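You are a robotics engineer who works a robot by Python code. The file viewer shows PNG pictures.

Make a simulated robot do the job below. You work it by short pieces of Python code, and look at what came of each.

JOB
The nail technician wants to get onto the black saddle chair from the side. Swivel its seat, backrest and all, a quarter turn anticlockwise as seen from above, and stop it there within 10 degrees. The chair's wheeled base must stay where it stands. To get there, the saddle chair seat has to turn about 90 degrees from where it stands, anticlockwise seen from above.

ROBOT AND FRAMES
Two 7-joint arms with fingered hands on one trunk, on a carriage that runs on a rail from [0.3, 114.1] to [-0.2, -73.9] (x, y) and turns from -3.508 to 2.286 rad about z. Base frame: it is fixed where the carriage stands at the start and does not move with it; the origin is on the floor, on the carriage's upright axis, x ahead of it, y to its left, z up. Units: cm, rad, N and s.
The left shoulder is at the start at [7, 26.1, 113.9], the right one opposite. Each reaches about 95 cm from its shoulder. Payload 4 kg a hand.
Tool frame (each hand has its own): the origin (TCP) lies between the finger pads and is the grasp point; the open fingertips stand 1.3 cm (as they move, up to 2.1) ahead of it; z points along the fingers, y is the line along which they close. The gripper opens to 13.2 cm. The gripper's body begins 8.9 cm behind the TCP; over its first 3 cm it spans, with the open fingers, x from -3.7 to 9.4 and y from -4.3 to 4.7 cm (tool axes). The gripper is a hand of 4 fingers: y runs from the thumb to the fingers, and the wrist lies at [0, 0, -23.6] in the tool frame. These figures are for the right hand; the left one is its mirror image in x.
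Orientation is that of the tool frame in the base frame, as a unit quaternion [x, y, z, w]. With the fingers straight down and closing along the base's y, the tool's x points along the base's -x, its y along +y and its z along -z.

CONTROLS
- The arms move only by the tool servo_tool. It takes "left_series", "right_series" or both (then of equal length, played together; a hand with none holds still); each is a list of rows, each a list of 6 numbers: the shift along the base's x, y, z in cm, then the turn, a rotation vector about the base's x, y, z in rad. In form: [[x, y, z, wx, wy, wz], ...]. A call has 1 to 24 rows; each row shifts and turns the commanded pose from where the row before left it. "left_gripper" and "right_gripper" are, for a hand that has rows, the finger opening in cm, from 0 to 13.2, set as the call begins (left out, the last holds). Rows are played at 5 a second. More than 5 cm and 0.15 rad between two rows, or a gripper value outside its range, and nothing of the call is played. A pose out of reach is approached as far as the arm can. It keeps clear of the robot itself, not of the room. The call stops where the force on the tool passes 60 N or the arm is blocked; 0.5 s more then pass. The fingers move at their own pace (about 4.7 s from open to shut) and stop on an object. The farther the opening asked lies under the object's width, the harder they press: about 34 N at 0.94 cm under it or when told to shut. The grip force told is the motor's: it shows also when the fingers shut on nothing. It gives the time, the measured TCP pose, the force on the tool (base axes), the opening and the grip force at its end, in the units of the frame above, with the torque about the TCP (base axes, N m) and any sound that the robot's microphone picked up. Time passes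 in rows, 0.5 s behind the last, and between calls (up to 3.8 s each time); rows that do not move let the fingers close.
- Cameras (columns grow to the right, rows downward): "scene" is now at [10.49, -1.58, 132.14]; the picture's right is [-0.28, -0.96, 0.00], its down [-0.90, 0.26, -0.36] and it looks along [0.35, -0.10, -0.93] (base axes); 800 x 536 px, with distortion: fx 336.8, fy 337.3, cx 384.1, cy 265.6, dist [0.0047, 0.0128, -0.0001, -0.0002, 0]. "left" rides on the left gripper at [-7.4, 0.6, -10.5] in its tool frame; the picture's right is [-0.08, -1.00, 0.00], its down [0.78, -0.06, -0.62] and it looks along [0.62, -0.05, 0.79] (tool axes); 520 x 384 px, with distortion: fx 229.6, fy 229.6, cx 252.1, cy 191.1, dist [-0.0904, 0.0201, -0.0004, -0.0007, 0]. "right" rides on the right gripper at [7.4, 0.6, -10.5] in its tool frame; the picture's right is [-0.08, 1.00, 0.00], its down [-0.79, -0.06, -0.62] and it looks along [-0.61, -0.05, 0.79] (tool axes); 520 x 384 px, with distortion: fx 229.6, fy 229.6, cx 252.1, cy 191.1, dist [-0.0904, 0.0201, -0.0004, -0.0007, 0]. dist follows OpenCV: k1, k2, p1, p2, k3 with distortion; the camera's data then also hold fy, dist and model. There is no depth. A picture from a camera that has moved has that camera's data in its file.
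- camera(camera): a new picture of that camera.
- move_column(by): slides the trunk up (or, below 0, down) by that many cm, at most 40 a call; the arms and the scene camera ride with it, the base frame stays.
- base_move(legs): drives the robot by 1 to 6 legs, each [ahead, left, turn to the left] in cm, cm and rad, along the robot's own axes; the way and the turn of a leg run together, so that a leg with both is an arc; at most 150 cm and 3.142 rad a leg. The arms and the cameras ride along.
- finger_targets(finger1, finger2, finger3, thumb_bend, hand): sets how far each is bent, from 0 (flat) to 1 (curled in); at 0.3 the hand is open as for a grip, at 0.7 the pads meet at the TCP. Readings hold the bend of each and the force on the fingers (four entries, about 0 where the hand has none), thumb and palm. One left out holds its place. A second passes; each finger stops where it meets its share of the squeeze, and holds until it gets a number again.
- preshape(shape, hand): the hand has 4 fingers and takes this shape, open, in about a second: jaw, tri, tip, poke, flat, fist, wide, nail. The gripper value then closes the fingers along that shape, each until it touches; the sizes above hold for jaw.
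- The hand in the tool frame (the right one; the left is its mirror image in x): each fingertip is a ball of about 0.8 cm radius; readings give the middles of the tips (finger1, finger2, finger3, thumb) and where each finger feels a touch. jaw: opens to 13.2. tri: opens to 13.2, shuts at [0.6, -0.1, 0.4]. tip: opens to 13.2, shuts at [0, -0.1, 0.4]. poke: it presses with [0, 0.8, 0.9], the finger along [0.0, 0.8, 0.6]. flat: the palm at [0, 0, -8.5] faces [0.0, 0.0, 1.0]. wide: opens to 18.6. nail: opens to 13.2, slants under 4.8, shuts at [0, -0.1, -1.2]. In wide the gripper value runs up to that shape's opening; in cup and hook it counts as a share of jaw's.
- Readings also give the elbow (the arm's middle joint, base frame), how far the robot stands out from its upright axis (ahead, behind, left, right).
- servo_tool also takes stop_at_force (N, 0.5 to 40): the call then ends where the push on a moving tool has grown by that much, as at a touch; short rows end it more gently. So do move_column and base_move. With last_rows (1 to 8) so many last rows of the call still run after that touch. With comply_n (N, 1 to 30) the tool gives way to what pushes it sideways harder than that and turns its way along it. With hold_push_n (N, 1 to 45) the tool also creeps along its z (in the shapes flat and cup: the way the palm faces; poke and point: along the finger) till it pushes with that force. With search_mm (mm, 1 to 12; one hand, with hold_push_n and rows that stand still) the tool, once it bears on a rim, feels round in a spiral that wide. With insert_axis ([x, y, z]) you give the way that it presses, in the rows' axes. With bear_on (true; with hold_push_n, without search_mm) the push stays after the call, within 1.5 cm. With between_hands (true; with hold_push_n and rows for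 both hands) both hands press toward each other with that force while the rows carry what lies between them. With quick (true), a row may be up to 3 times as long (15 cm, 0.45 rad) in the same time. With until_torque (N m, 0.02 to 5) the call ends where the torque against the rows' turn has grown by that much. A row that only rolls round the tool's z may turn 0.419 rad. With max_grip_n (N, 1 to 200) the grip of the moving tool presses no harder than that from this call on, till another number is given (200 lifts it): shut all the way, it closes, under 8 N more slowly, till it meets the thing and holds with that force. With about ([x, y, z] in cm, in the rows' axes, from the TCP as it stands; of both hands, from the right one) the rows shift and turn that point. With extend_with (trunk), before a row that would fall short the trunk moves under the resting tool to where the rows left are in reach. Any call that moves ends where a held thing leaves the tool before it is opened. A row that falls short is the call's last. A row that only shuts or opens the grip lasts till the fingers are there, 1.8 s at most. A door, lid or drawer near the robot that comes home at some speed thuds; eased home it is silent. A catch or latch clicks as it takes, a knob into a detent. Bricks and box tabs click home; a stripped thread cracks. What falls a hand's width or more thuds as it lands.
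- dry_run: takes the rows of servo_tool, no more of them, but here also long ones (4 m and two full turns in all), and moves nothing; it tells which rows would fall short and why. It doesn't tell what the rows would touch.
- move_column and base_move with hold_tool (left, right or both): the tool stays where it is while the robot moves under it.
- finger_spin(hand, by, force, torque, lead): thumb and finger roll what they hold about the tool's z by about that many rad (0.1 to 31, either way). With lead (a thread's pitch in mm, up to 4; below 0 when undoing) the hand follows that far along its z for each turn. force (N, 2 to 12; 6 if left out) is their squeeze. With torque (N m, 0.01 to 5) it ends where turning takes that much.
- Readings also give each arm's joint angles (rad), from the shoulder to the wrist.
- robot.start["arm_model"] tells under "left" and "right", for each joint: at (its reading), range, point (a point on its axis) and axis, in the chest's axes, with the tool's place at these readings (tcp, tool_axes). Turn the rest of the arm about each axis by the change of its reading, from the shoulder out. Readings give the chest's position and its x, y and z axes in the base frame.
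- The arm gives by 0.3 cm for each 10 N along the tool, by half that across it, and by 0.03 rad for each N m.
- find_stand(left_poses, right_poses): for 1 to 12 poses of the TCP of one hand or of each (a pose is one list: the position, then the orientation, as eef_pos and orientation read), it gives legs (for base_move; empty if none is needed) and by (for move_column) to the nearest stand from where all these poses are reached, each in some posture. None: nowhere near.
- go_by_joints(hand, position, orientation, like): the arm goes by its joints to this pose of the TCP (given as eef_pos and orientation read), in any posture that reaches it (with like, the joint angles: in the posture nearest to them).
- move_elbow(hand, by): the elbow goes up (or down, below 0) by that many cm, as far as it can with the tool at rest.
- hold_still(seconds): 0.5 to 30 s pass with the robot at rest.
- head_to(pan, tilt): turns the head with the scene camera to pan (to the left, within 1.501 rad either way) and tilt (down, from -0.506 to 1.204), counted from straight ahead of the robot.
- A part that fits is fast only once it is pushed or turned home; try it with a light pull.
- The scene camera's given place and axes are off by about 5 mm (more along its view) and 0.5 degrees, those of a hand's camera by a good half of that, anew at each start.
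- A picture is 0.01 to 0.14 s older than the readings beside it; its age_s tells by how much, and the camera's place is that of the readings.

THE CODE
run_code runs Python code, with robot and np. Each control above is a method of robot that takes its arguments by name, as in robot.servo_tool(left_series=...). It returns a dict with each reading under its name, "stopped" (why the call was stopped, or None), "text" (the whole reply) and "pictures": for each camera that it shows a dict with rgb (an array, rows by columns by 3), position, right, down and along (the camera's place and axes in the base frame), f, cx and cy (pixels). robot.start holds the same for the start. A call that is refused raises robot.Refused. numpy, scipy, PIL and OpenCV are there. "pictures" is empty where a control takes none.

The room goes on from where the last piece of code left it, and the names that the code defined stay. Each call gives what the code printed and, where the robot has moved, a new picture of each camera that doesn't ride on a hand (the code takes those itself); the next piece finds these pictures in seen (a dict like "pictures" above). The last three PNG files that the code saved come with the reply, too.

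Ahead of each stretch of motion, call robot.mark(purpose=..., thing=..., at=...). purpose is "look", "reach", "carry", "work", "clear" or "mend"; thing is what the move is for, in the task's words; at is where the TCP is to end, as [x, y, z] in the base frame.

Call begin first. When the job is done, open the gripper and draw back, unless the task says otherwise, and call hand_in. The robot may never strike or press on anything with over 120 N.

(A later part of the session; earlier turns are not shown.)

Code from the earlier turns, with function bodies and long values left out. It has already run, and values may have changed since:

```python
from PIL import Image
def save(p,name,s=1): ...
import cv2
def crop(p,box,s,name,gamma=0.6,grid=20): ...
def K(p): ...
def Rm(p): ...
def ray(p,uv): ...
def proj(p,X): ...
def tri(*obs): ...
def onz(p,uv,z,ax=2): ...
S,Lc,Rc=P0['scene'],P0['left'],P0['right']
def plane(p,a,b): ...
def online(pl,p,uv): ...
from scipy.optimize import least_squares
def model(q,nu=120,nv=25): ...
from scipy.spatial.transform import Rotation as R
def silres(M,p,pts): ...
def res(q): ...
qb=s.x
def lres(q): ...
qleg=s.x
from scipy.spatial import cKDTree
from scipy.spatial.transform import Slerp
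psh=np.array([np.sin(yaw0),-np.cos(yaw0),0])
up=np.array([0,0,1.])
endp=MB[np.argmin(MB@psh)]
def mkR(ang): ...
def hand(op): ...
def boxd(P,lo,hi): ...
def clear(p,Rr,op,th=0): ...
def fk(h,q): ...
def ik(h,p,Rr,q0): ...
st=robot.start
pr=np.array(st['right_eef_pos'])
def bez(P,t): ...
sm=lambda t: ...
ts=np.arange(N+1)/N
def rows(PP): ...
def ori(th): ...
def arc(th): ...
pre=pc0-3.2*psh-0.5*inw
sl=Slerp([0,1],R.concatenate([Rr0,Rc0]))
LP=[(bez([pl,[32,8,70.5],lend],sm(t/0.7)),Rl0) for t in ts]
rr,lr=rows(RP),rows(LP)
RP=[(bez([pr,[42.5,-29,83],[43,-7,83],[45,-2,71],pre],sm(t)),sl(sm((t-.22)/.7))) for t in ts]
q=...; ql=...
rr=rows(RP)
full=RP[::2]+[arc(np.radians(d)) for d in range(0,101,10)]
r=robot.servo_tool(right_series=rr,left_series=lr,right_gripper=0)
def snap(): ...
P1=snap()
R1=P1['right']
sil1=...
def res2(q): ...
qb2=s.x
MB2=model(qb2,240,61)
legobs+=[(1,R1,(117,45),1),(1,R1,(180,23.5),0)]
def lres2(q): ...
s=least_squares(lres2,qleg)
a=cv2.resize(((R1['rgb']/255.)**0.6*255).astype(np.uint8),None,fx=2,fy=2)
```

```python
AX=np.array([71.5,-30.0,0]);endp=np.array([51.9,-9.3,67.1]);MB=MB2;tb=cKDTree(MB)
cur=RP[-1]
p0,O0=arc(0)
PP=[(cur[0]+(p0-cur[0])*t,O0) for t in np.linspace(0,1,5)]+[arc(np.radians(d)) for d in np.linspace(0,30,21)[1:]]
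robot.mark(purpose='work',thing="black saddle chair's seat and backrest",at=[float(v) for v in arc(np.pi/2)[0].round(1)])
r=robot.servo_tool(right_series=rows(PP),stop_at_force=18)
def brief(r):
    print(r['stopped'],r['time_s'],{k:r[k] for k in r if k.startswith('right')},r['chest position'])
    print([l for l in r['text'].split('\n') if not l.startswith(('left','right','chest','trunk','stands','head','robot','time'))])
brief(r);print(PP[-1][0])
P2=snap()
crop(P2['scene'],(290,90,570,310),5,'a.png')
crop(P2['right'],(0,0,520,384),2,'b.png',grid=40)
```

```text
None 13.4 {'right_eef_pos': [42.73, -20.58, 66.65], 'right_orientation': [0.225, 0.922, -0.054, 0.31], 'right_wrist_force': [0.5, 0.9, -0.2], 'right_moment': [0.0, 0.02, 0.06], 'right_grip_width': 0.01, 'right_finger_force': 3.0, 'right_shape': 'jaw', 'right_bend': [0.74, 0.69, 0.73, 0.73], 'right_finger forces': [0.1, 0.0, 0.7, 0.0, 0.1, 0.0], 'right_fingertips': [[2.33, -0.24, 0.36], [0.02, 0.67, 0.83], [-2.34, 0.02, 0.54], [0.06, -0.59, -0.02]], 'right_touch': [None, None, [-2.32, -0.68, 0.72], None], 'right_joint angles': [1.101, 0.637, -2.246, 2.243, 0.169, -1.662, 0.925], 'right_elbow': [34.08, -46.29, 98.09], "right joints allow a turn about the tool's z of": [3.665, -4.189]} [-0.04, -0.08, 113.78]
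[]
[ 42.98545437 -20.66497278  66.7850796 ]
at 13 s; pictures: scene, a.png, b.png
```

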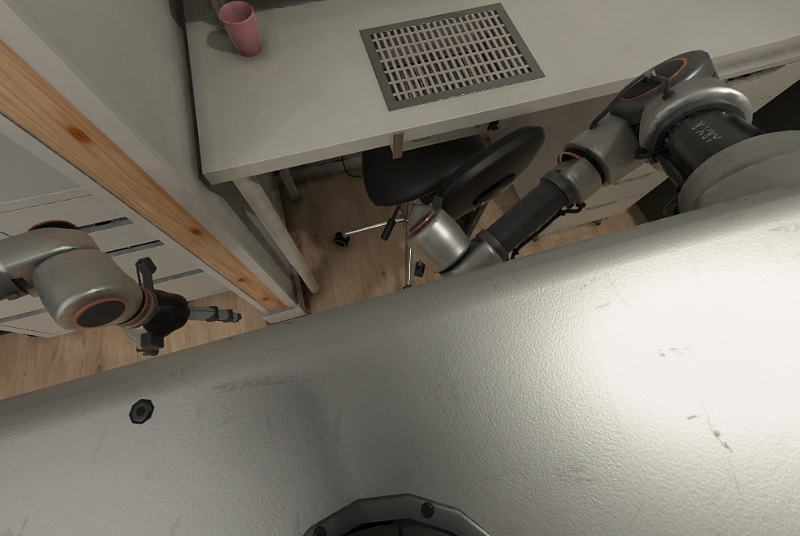

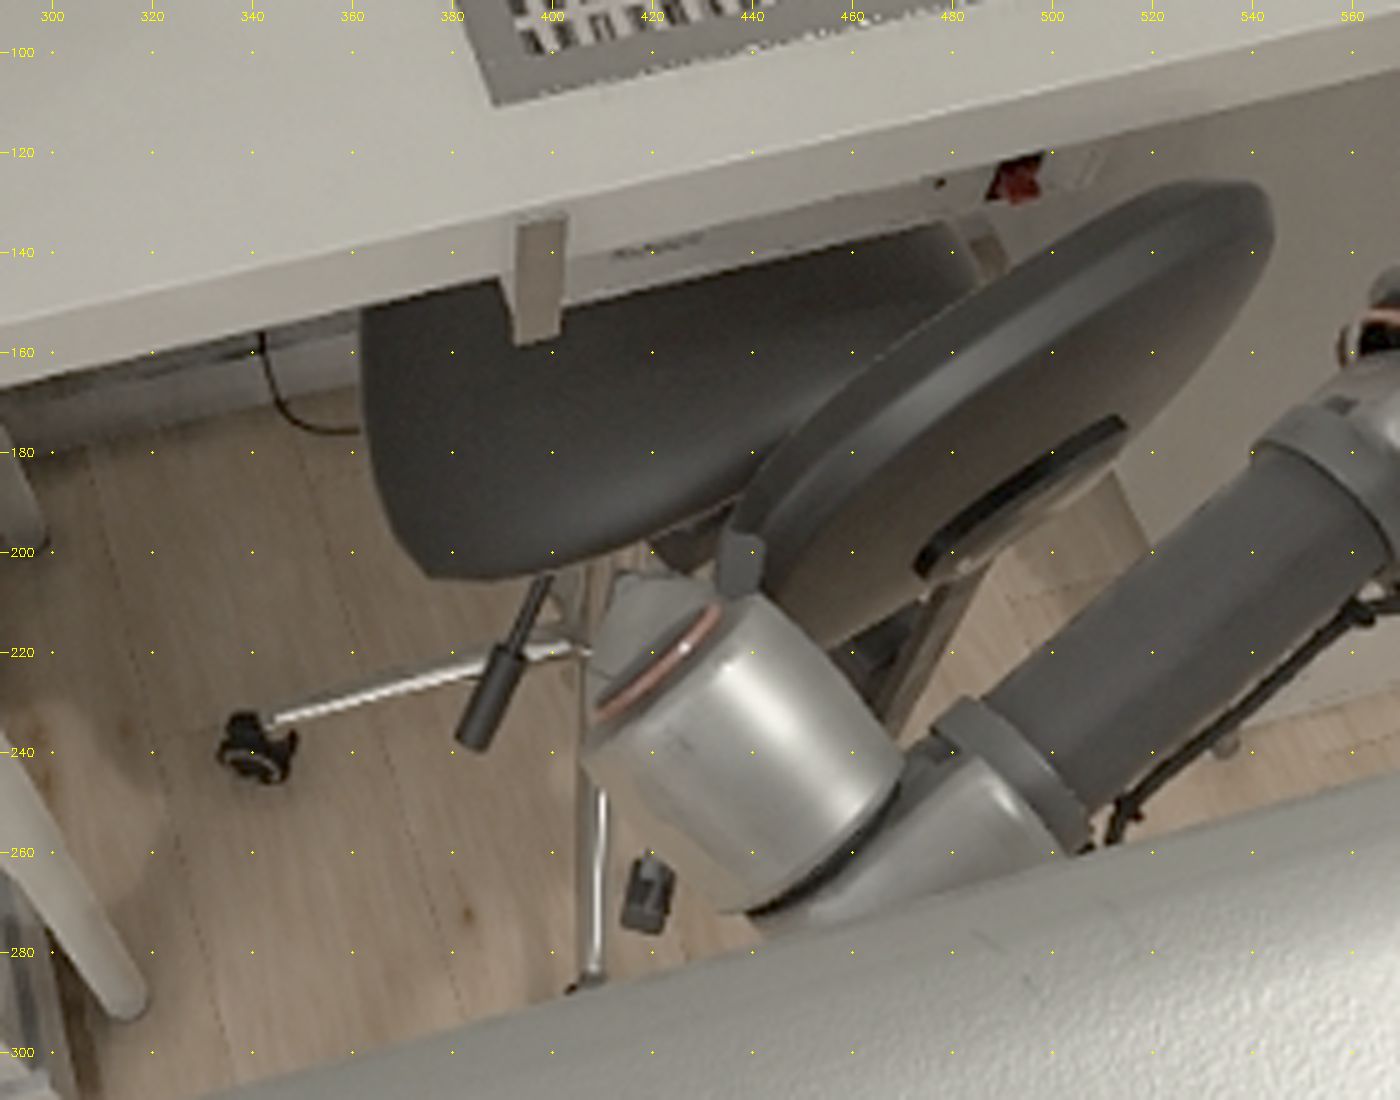

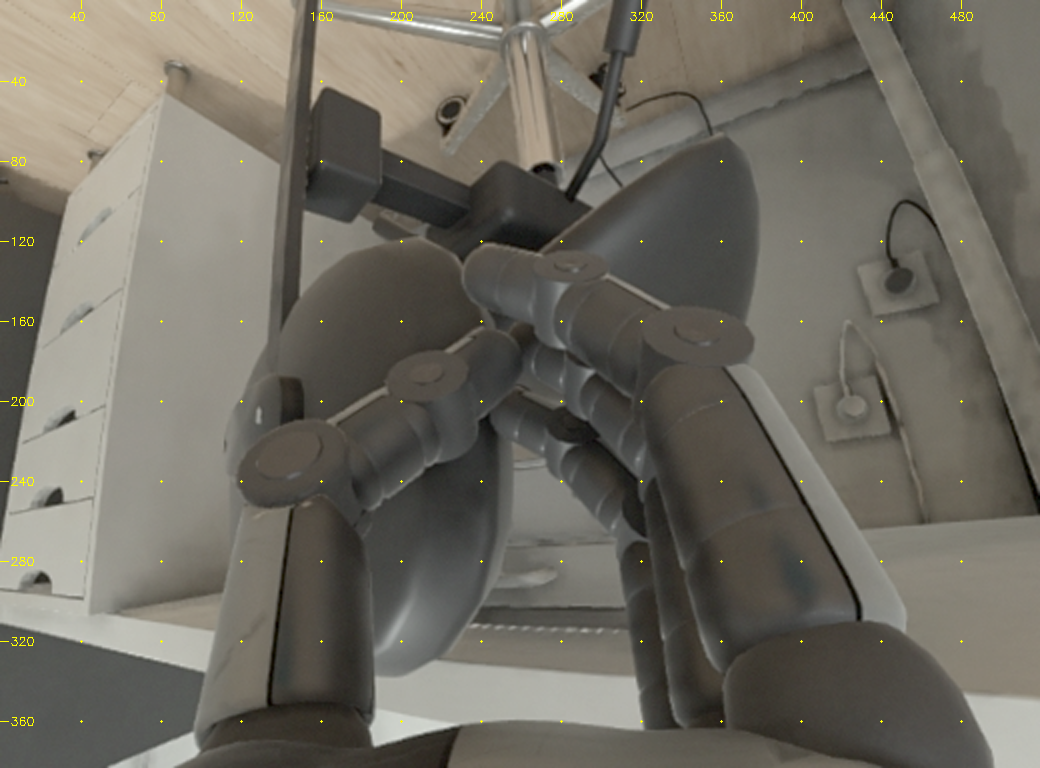

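```python
def rotM(P,th): return R.from_rotvec([0,0,th]).apply(np.array(P)-AX)+AX
def fitang(obs,g):
    M=model(qb2)
    s=least_squares(lambda t:np.concatenate([silres(rotM(M,t[0]),p,s_) for p,s_ in obs]),[np.radians(g)],diff_step=1e-3)
    return np.degrees(s.x[0]).round(1),s.fun.round(1)
print(fitang([(P2['scene'],[(444,182),(460,165),(490,144),(520,127.5),(540,127.5),(544,137),(535,156),(520,173)])],30))
PP=[arc(np.radians(d)) for d in np.linspace(30,60,25)]
r=robot.servo_tool(right_series=rows(PP),stop_at_force=15)
brief(r);print(PP[-1][0])
P3=snap()
crop(P3['scene'],(310,70,590,300),5,'a.png')
crop(P3['right'],(0,0,520,384),2,'b.png',grid=40)
```

```text
(np.float64(31.4), array([ 0.1,  0.3,  0.3,  0.3,  0.1, -0.4, -0.3, -0.5]))
None 20.1 {'right_eef_pos': [42.01, -36.19, 66.7], 'right_orientation': [-0.041, 0.962, -0.073, 0.259], 'right_wrist_force': [-0.8, 2.6, 0.6], 'right_moment': [-0.01, -0.05, 0.07], 'right_grip_width': 0.01, 'right_finger_force': 2.8, 'right_shape': 'jaw', 'right_bend': [0.74, 0.7, 0.73, 0.72], 'right_finger forces': [0.1, 0.1, 2.0, 0.1, 0.0, 0.1], 'right_fingertips': [[2.33, -0.24, 0.36], [-0.06, 0.69, 0.69], [-2.34, 0.02, 0.54], [0.06, -0.59, -0.02]], 'right_touch': [None, None, [-2.44, -0.64, 0.67], None], 'right_joint angles': [1.028, 1.218, -2.142, 2.265, -0.026, -1.122, 0.086], 'right_elbow': [19.04, -60.32, 104.59], "right joints allow a turn about the tool's z of": [3.142, -3.142]} [-0.07, -0.06, 113.76]
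[]
[ 42.11298361 -36.19106989  66.90157359]
at 20 s; pictures: scene, a.png, b.png
```

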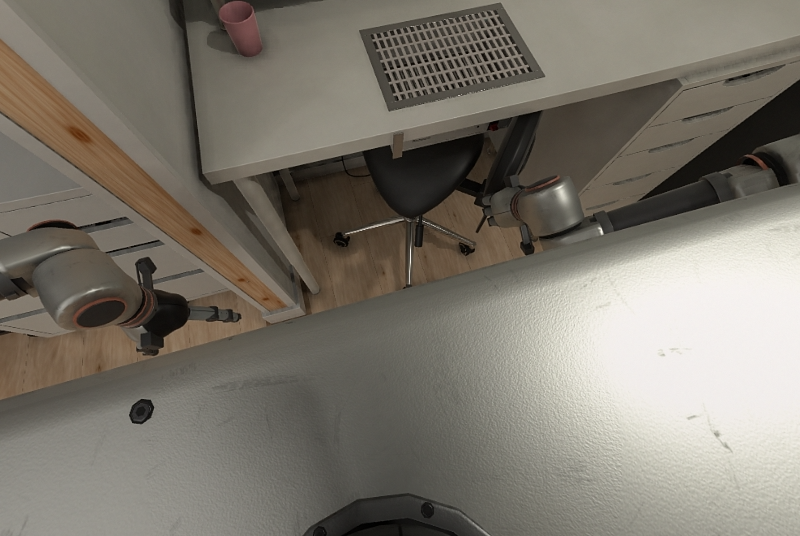

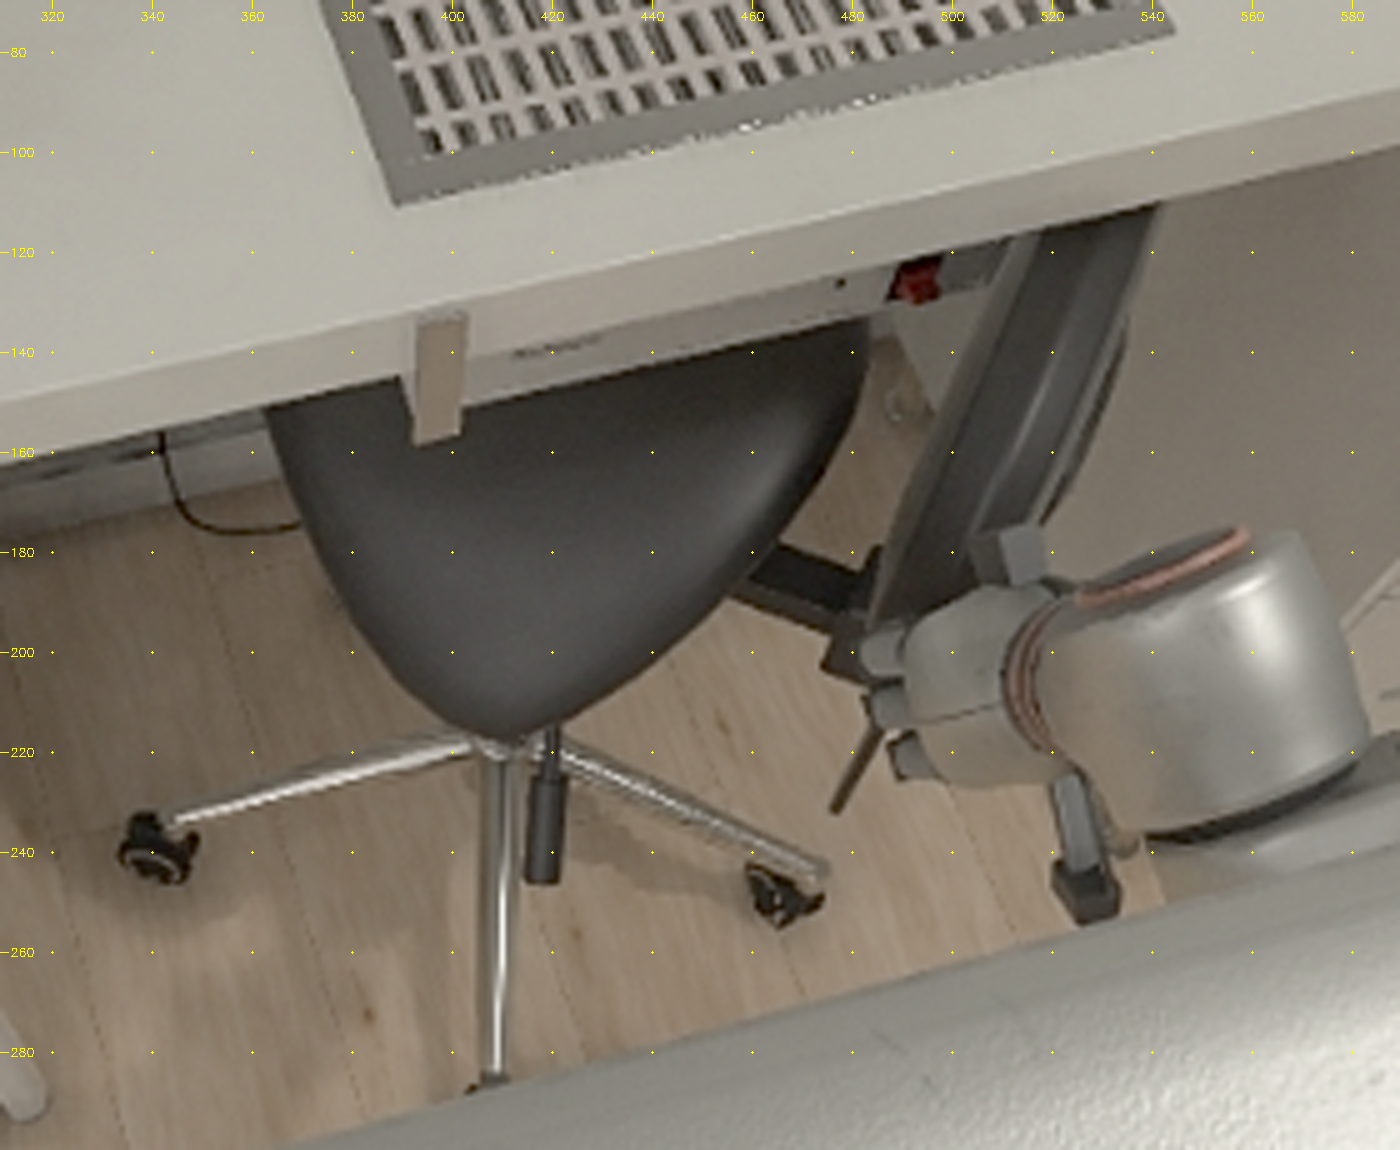

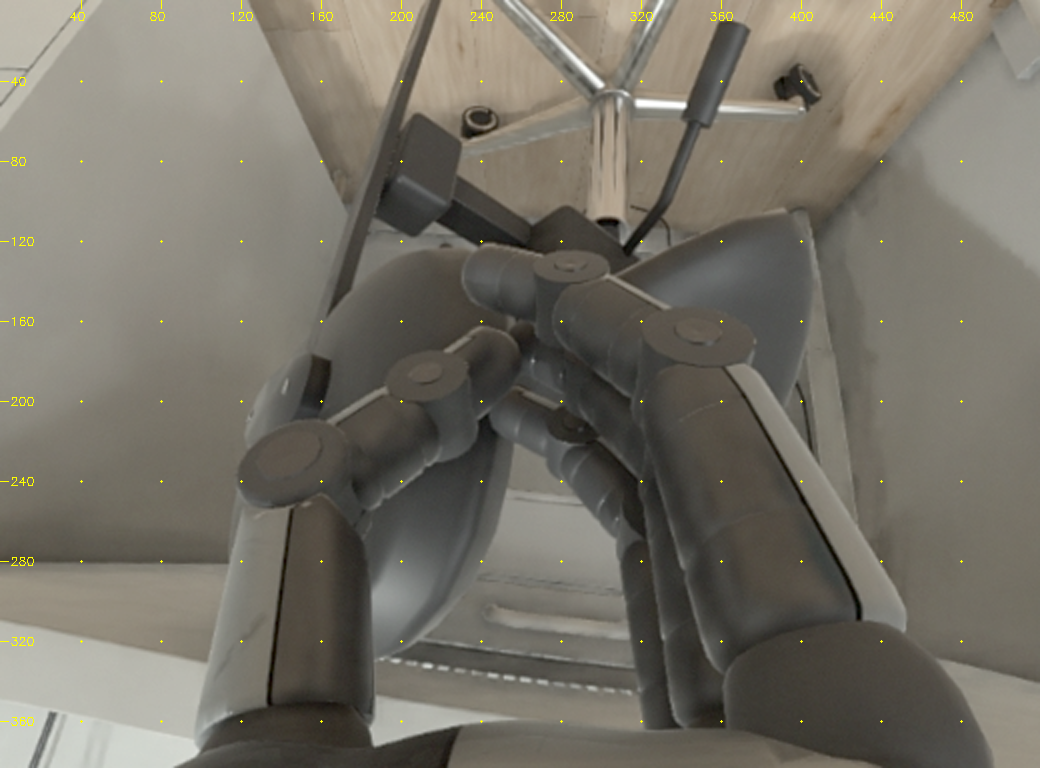

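```python
ds=list(np.linspace(60,87.5,21))+[88.5,89.2,89.7,90.0]
PP=[arc(np.radians(d)) for d in ds]
print(clear(*PP[-1],0,np.pi/2))
r=robot.servo_tool(right_series=rows(PP),stop_at_force=12)
brief(r);print(PP[-1][0])
P4=snap()
crop(P4['scene'],(310,70,590,300),5,'a.png')
crop(P4['right'],(0,0,520,384),2,'b.png',grid=40)
```

```text
{'back': 0.1, 'i': 0, 'desk': 5.7, 'fan': 8.6, 'brk': 27.4, 'cab': 25.9, 'part': 62.0, 'leg': 55.4}
None 27.2 {'right_eef_pos': [49.05, -50.1, 66.95], 'right_orientation': [-0.311, 0.914, -0.116, 0.234], 'right_wrist_force': [0.0, 0.9, 0.5], 'right_moment': [0.0, 0.03, 0.01], 'right_grip_width': 0.01, 'right_finger_force': 3.2, 'right_shape': 'jaw', 'right_bend': [0.74, 0.69, 0.73, 0.72], 'right_finger forces': [0.1, 0.0, 0.6, 0.1, 0.1, 0.0], 'right_fingertips': [[2.33, -0.24, 0.36], [-0.02, 0.73, 0.85], [-2.33, -0.15, 0.45], [0.01, -0.61, 0.12]], 'right_touch': [None, None, [-2.39, -0.71, 0.79], None], 'right_joint angles': [1.204, 1.393, -2.145, 1.969, 0.202, -0.614, -0.752], 'right_elbow': [14.65, -62.36, 108.87], "right joints allow a turn about the tool's z of": [4.014, -2.443]} [-0.06, -0.08, 113.76]
[]
[ 49.13997271 -50.07517948  67.04438598]
at 27 s; pictures: scene, a.png, b.png
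```

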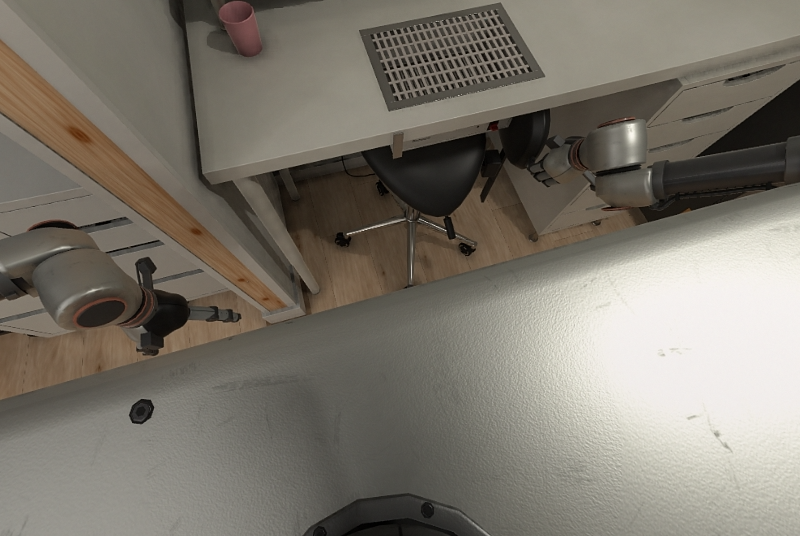

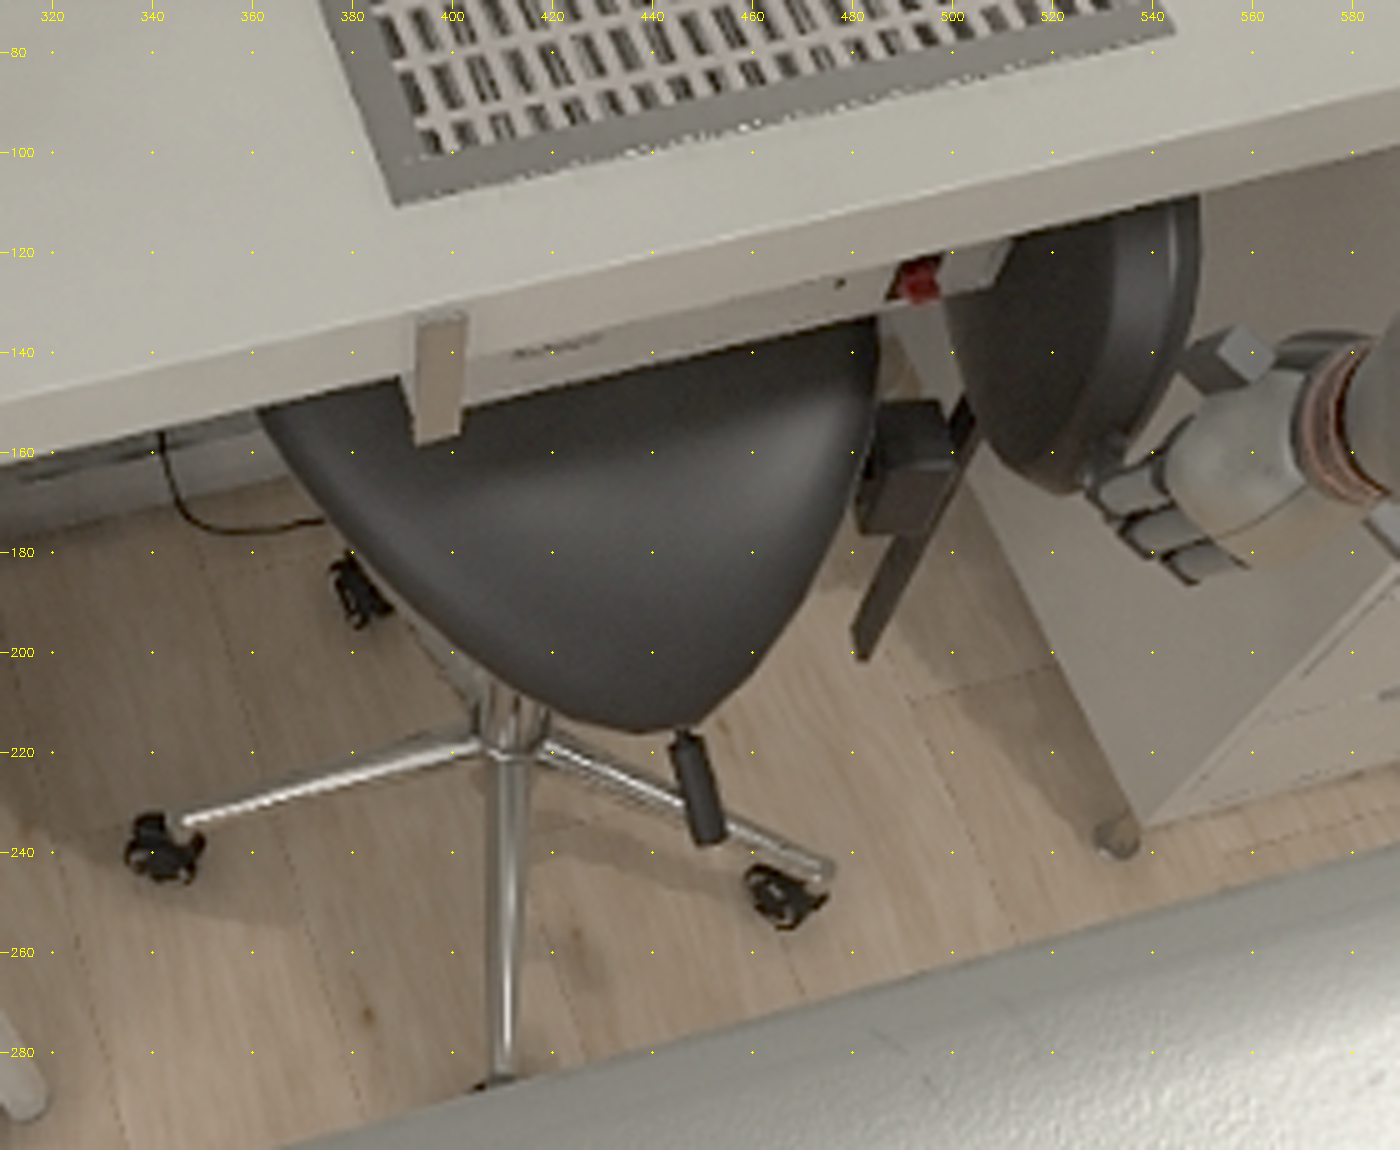

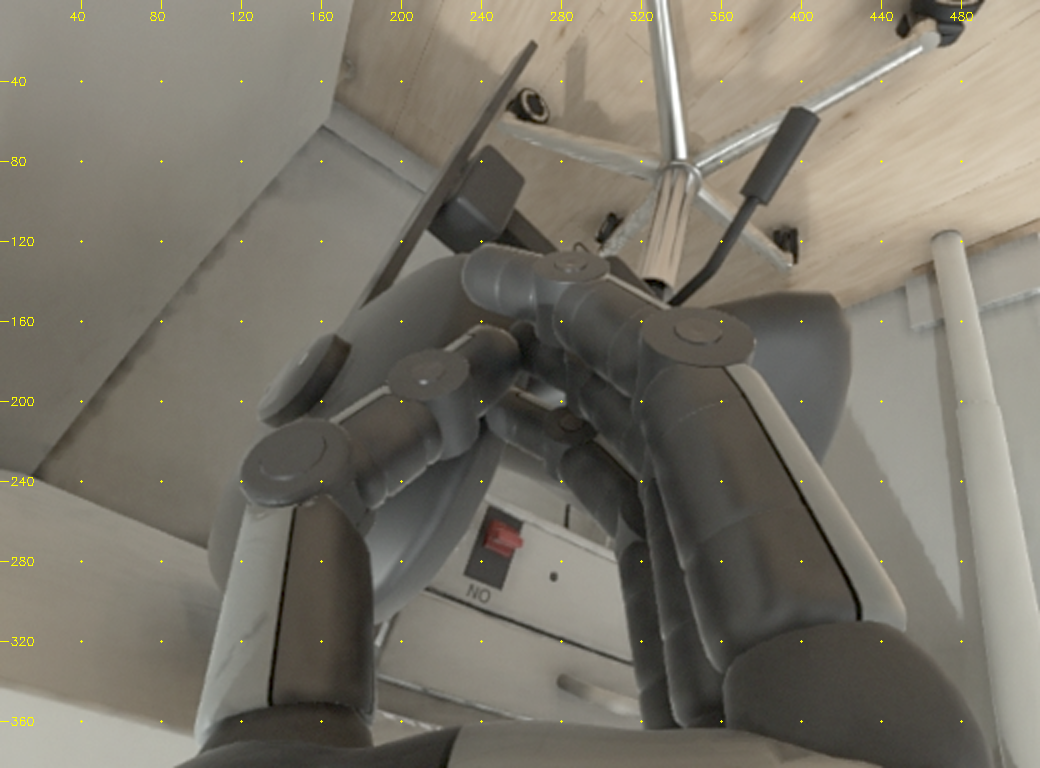

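```python
S4,R4=P4['scene'],P4['right']
obs4=[(S4,[(498.5,131),(501,143),(507,158),(515,165.5),(523,168),(538,153),(545,140),(549,124),(549,111)]),(R4,[(230,127),(205,137),(180,155),(104,270),(112,247),(108,294),(215,289),(235,260),(249,228)])]
print(fitang(obs4,90))
M=model(qb2)
s=least_squares(lambda t:np.concatenate([silres(rotM(M,t[0])+[t[1]-1,t[2]-1,0],p,s_) for p,s_ in obs4]),[1.57,1,1],diff_step=1e-3);print(np.degrees(s.x[0]),s.x[1:]-1,s.fun.std())
pb,e=tri((S4,(482.5,201.5)),(R4,(266,20)));print('post bottom',pb,e)
sh=np.mean([onz(S4,(410,285),10)-onz(P3['scene'],(408,285),10),onz(S4,(474,244),10)-onz(P3['scene'],(473,244),10),onz(S4,(345,234),10)-onz(P3['scene'],(343,234),10)],0);print('base shift',sh)
a0=np.array([46.7,-22.8])-AX[:2];a1=pb[:2]-AX[:2]-sh[:2]
print('post turn',np.degrees(np.arctan2(a1[1],a1[0])-np.arctan2(a0[1],a0[0]))%360)
pe,Oe=arc(np.pi/2)
goal=np.array([37.5,-48,73.])
Og=R.from_rotvec([0,0.3,0])*Oe
sl2=Slerp([0,1],R.concatenate([Oe,Og]))
CP=[(bez([pe,pe+[-7,1.3,1.5],goal],1-(1-t)**2),sl2(sm(t))) for t in np.linspace(0,1,15)]
for i,(p,O) in enumerate(CP): print(i,p.round(1),clear(p,O,min(13.2,13.2*(i*.2+.3)/4.7) if i<14 else 13.2,np.pi/2))
print(Og.apply([0,0,1]))
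print(robot.dry_run(right_series=rows(CP))['text'])
```

```text
(np.float64(89.5), array([-0.2, -0.2, -0.4, -0.9, -0.6, -0.7, -0.6, -0.5, -0.6, -0.7, -0.6,
       -0.6, -0.8, -0.9, -0.9,  0.3,  0.3,  0.1]))
90.52760120102562 [0.24065665 0.55490153] 0.3253211260303756
post bottom [ 64.5 -54.8  25.1] [0.15, 0.15]
base shift [-0.16666667 -0.6         0.        ]
post turn 90.42116380490836
0 [ 49.1 -50.1  67. ] {'back': 0.0, 'i': 30, 'desk': 5.7, 'fan': 8.8, 'brk': 27.4, 'cab': 25.9, 'part': 62.0, 'leg': 55.4}
1 [ 47.3 -49.7  67.5] {'back': 1.6, 'i': 30, 'desk': 7.5, 'fan': 10.8, 'brk': 27.7, 'cab': 26.4, 'part': 62.0, 'leg': 55.6}
2 [ 45.6 -49.4  68. ] {'back': 3.1, 'i': 30, 'desk': 9.0, 'fan': 12.6, 'brk': 27.8, 'cab': 26.9, 'part': 62.0, 'leg': 55.9}
3 [ 44.1 -49.2  68.6] {'back': 4.4, 'i': 30, 'desk': 10.1, 'fan': 14.1, 'brk': 28.0, 'cab': 27.3, 'part': 62.0, 'leg': 55.9}
4 [ 42.8 -48.9  69.2] {'back': 5.6, 'i': 30, 'desk': 10.8, 'fan': 15.2, 'brk': 28.1, 'cab': 27.7, 'part': 61.9, 'leg': 55.8}
5 [ 41.7 -48.7  69.8] {'back': 6.6, 'i': 30, 'desk': 11.4, 'fan': 16.1, 'brk': 28.3, 'cab': 28.1, 'part': 61.9, 'leg': 55.8}
6 [ 40.8 -48.6  70.4] {'back': 7.5, 'i': 30, 'desk': 11.9, 'fan': 16.9, 'brk': 28.5, 'cab': 28.4, 'part': 61.8, 'leg': 55.8}
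7 [ 40.  -48.4  71. ] {'back': 8.2, 'i': 30, 'desk': 12.3, 'fan': 17.5, 'brk': 28.6, 'cab': 28.6, 'part': 61.7, 'leg': 55.7}
8 [ 39.3 -48.3  71.5] {'back': 8.8, 'i': 30, 'desk': 12.6, 'fan': 18.0, 'brk': 28.7, 'cab': 28.7, 'part': 61.6, 'leg': 55.7}
9 [ 38.7 -48.2  71.9] {'back': 9.3, 'i': 30, 'desk': 12.8, 'fan': 18.4, 'brk': 28.8, 'cab': 28.7, 'part': 61.4, 'leg': 55.7}
10 [ 38.3 -48.1  72.3] {'back': 9.6, 'i': 30, 'desk': 13.0, 'fan': 18.7, 'brk': 28.9, 'cab': 28.7, 'part': 61.3, 'leg': 55.6}
11 [ 37.9 -48.1  72.6] {'back': 9.9, 'i': 30, 'desk': 13.1, 'fan': 18.9, 'brk': 28.9, 'cab': 28.6, 'part': 61.2, 'leg': 55.6}
12 [ 37.7 -48.   72.8] {'back': 10.0, 'i': 30, 'desk': 13.1, 'fan': 19.0, 'brk': 29.0, 'cab': 28.5, 'part': 61.1, 'leg': 55.5}
13 [ 37.5 -48.   73. ] {'back': 10.0, 'i': 30, 'desk': 13.0, 'fan': 19.0, 'brk': 28.9, 'cab': 28.4, 'part': 61.1, 'leg': 55.5}
14 [ 37.5 -48.   73. ] {'back': 9.2, 'i': 30, 'desk': 11.7, 'fan': 18.2, 'brk': 28.4, 'cab': 26.1, 'part': 61.0, 'leg': 54.3}
[ 0.22271336 -0.06556494 -0.97267672]
every row is in reach
right fingertips at the last pose, as now bent (base frame): [[35.9, -49.6, 72.3], [37.2, -47.4, 72.0], [39.4, -46.6, 72.8], [37.8, -48.4, 72.9]]
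at 27 s; pictures: scene
```

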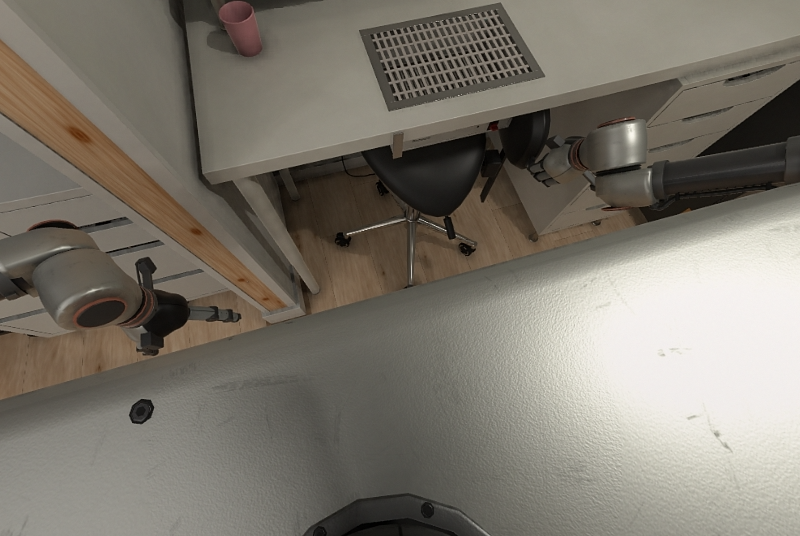

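```python
robot.mark(purpose='clear',thing="black saddle chair's backrest",at=[float(v) for v in goal])
CP=[(bez([pe,pe+[-7,1.3,1.5],goal],1-(1-t)**2),sl2(sm(t))) for t in np.linspace(0,1,19)]
r=robot.servo_tool(right_series=rows(CP),right_gripper=13.2)
brief(r)
P5=snap()
crop(P5['scene'],(310,70,590,300),5,'a.png')
crop(P5['right'],(0,0,520,384),2,'b.png',grid=40)
```

```text
None 30.9 {'right_eef_pos': [37.66, -48.19, 72.86], 'right_orientation': [-0.327, 0.937, -0.07, 0.098], 'right_wrist_force': [-0.1, 0.5, 0.4], 'right_moment': [0.03, 0.01, 0.0], 'right_grip_width': 13.13, 'right_finger_force': 0.1, 'right_shape': 'jaw', 'right_bend': [0.3, 0.3, 0.3, 0.3], 'right_finger forces': [0.0, 0.1, 0.1, 0.0, 0.1, 0.0], 'right_fingertips': [[2.31, 7.33, 0.49], [0.13, 7.45, 0.57], [-2.33, 7.41, 0.55], [0.0, -7.5, 0.44]], 'right_joint angles': [1.255, 1.623, -2.019, 2.367, 0.714, -0.977, -1.201], 'right_elbow': [7.34, -63.6, 112.12], "right joints allow a turn about the tool's z of": [4.189, -1.745]} [-0.05, -0.08, 113.76]
[]
at 31 s; pictures: scene, a.png, b.png
```

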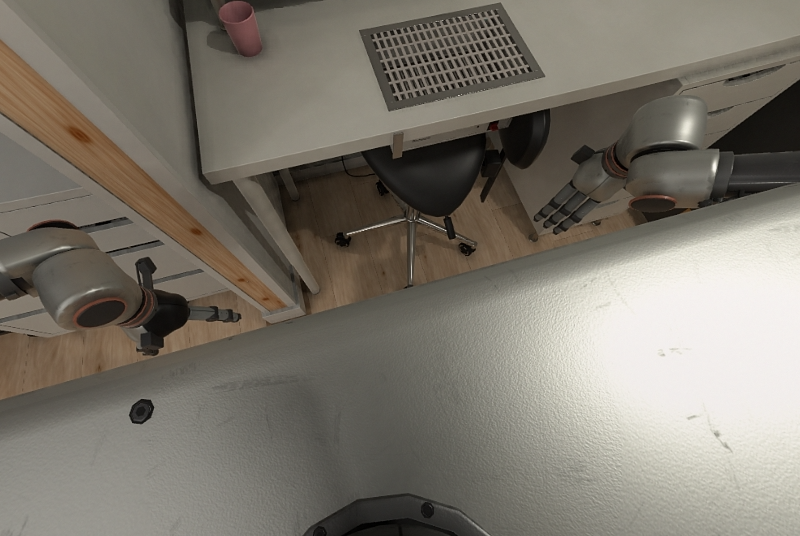

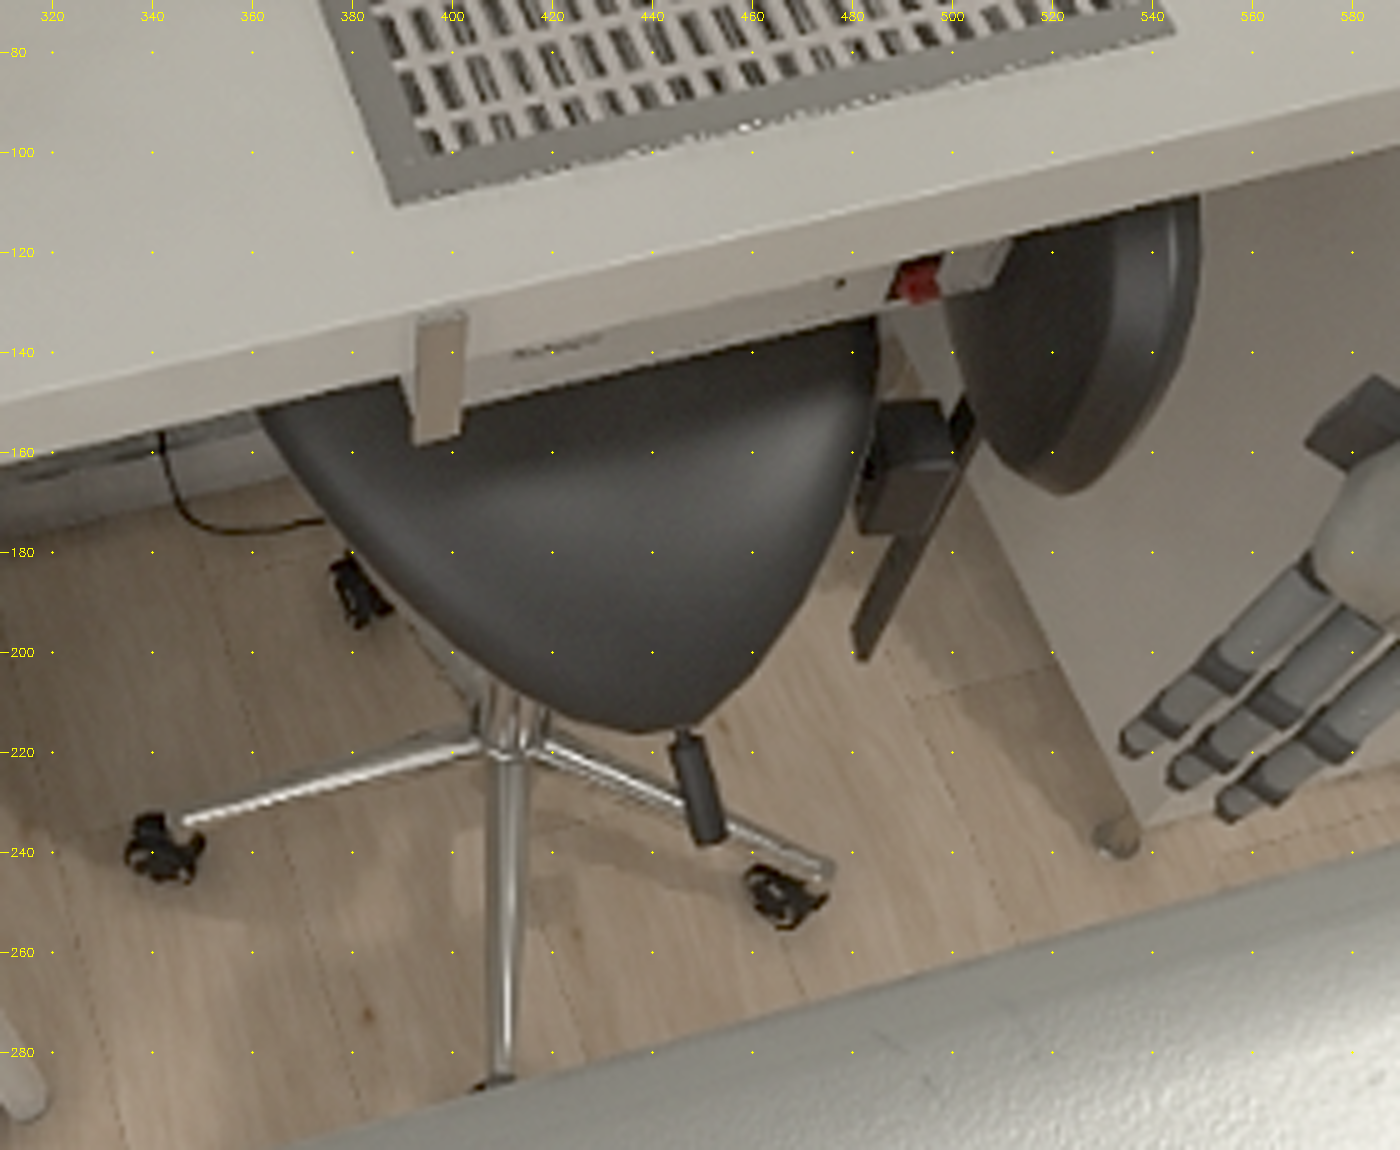

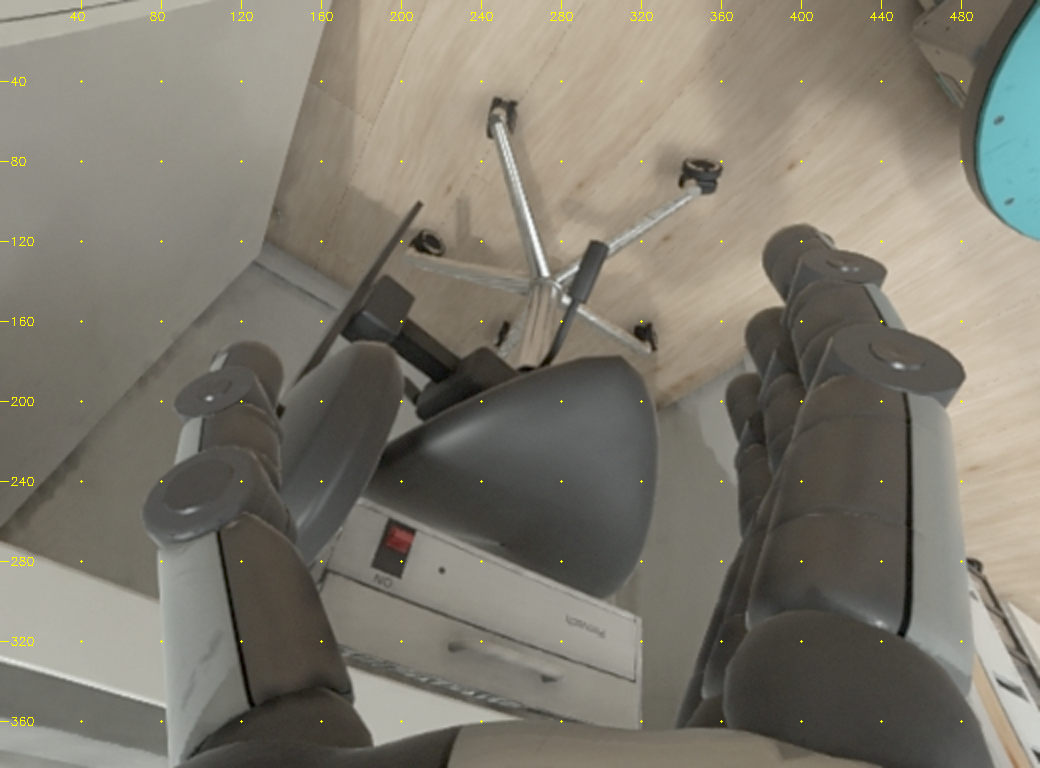

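Request:
hand_in()

```text
Handed in.
```

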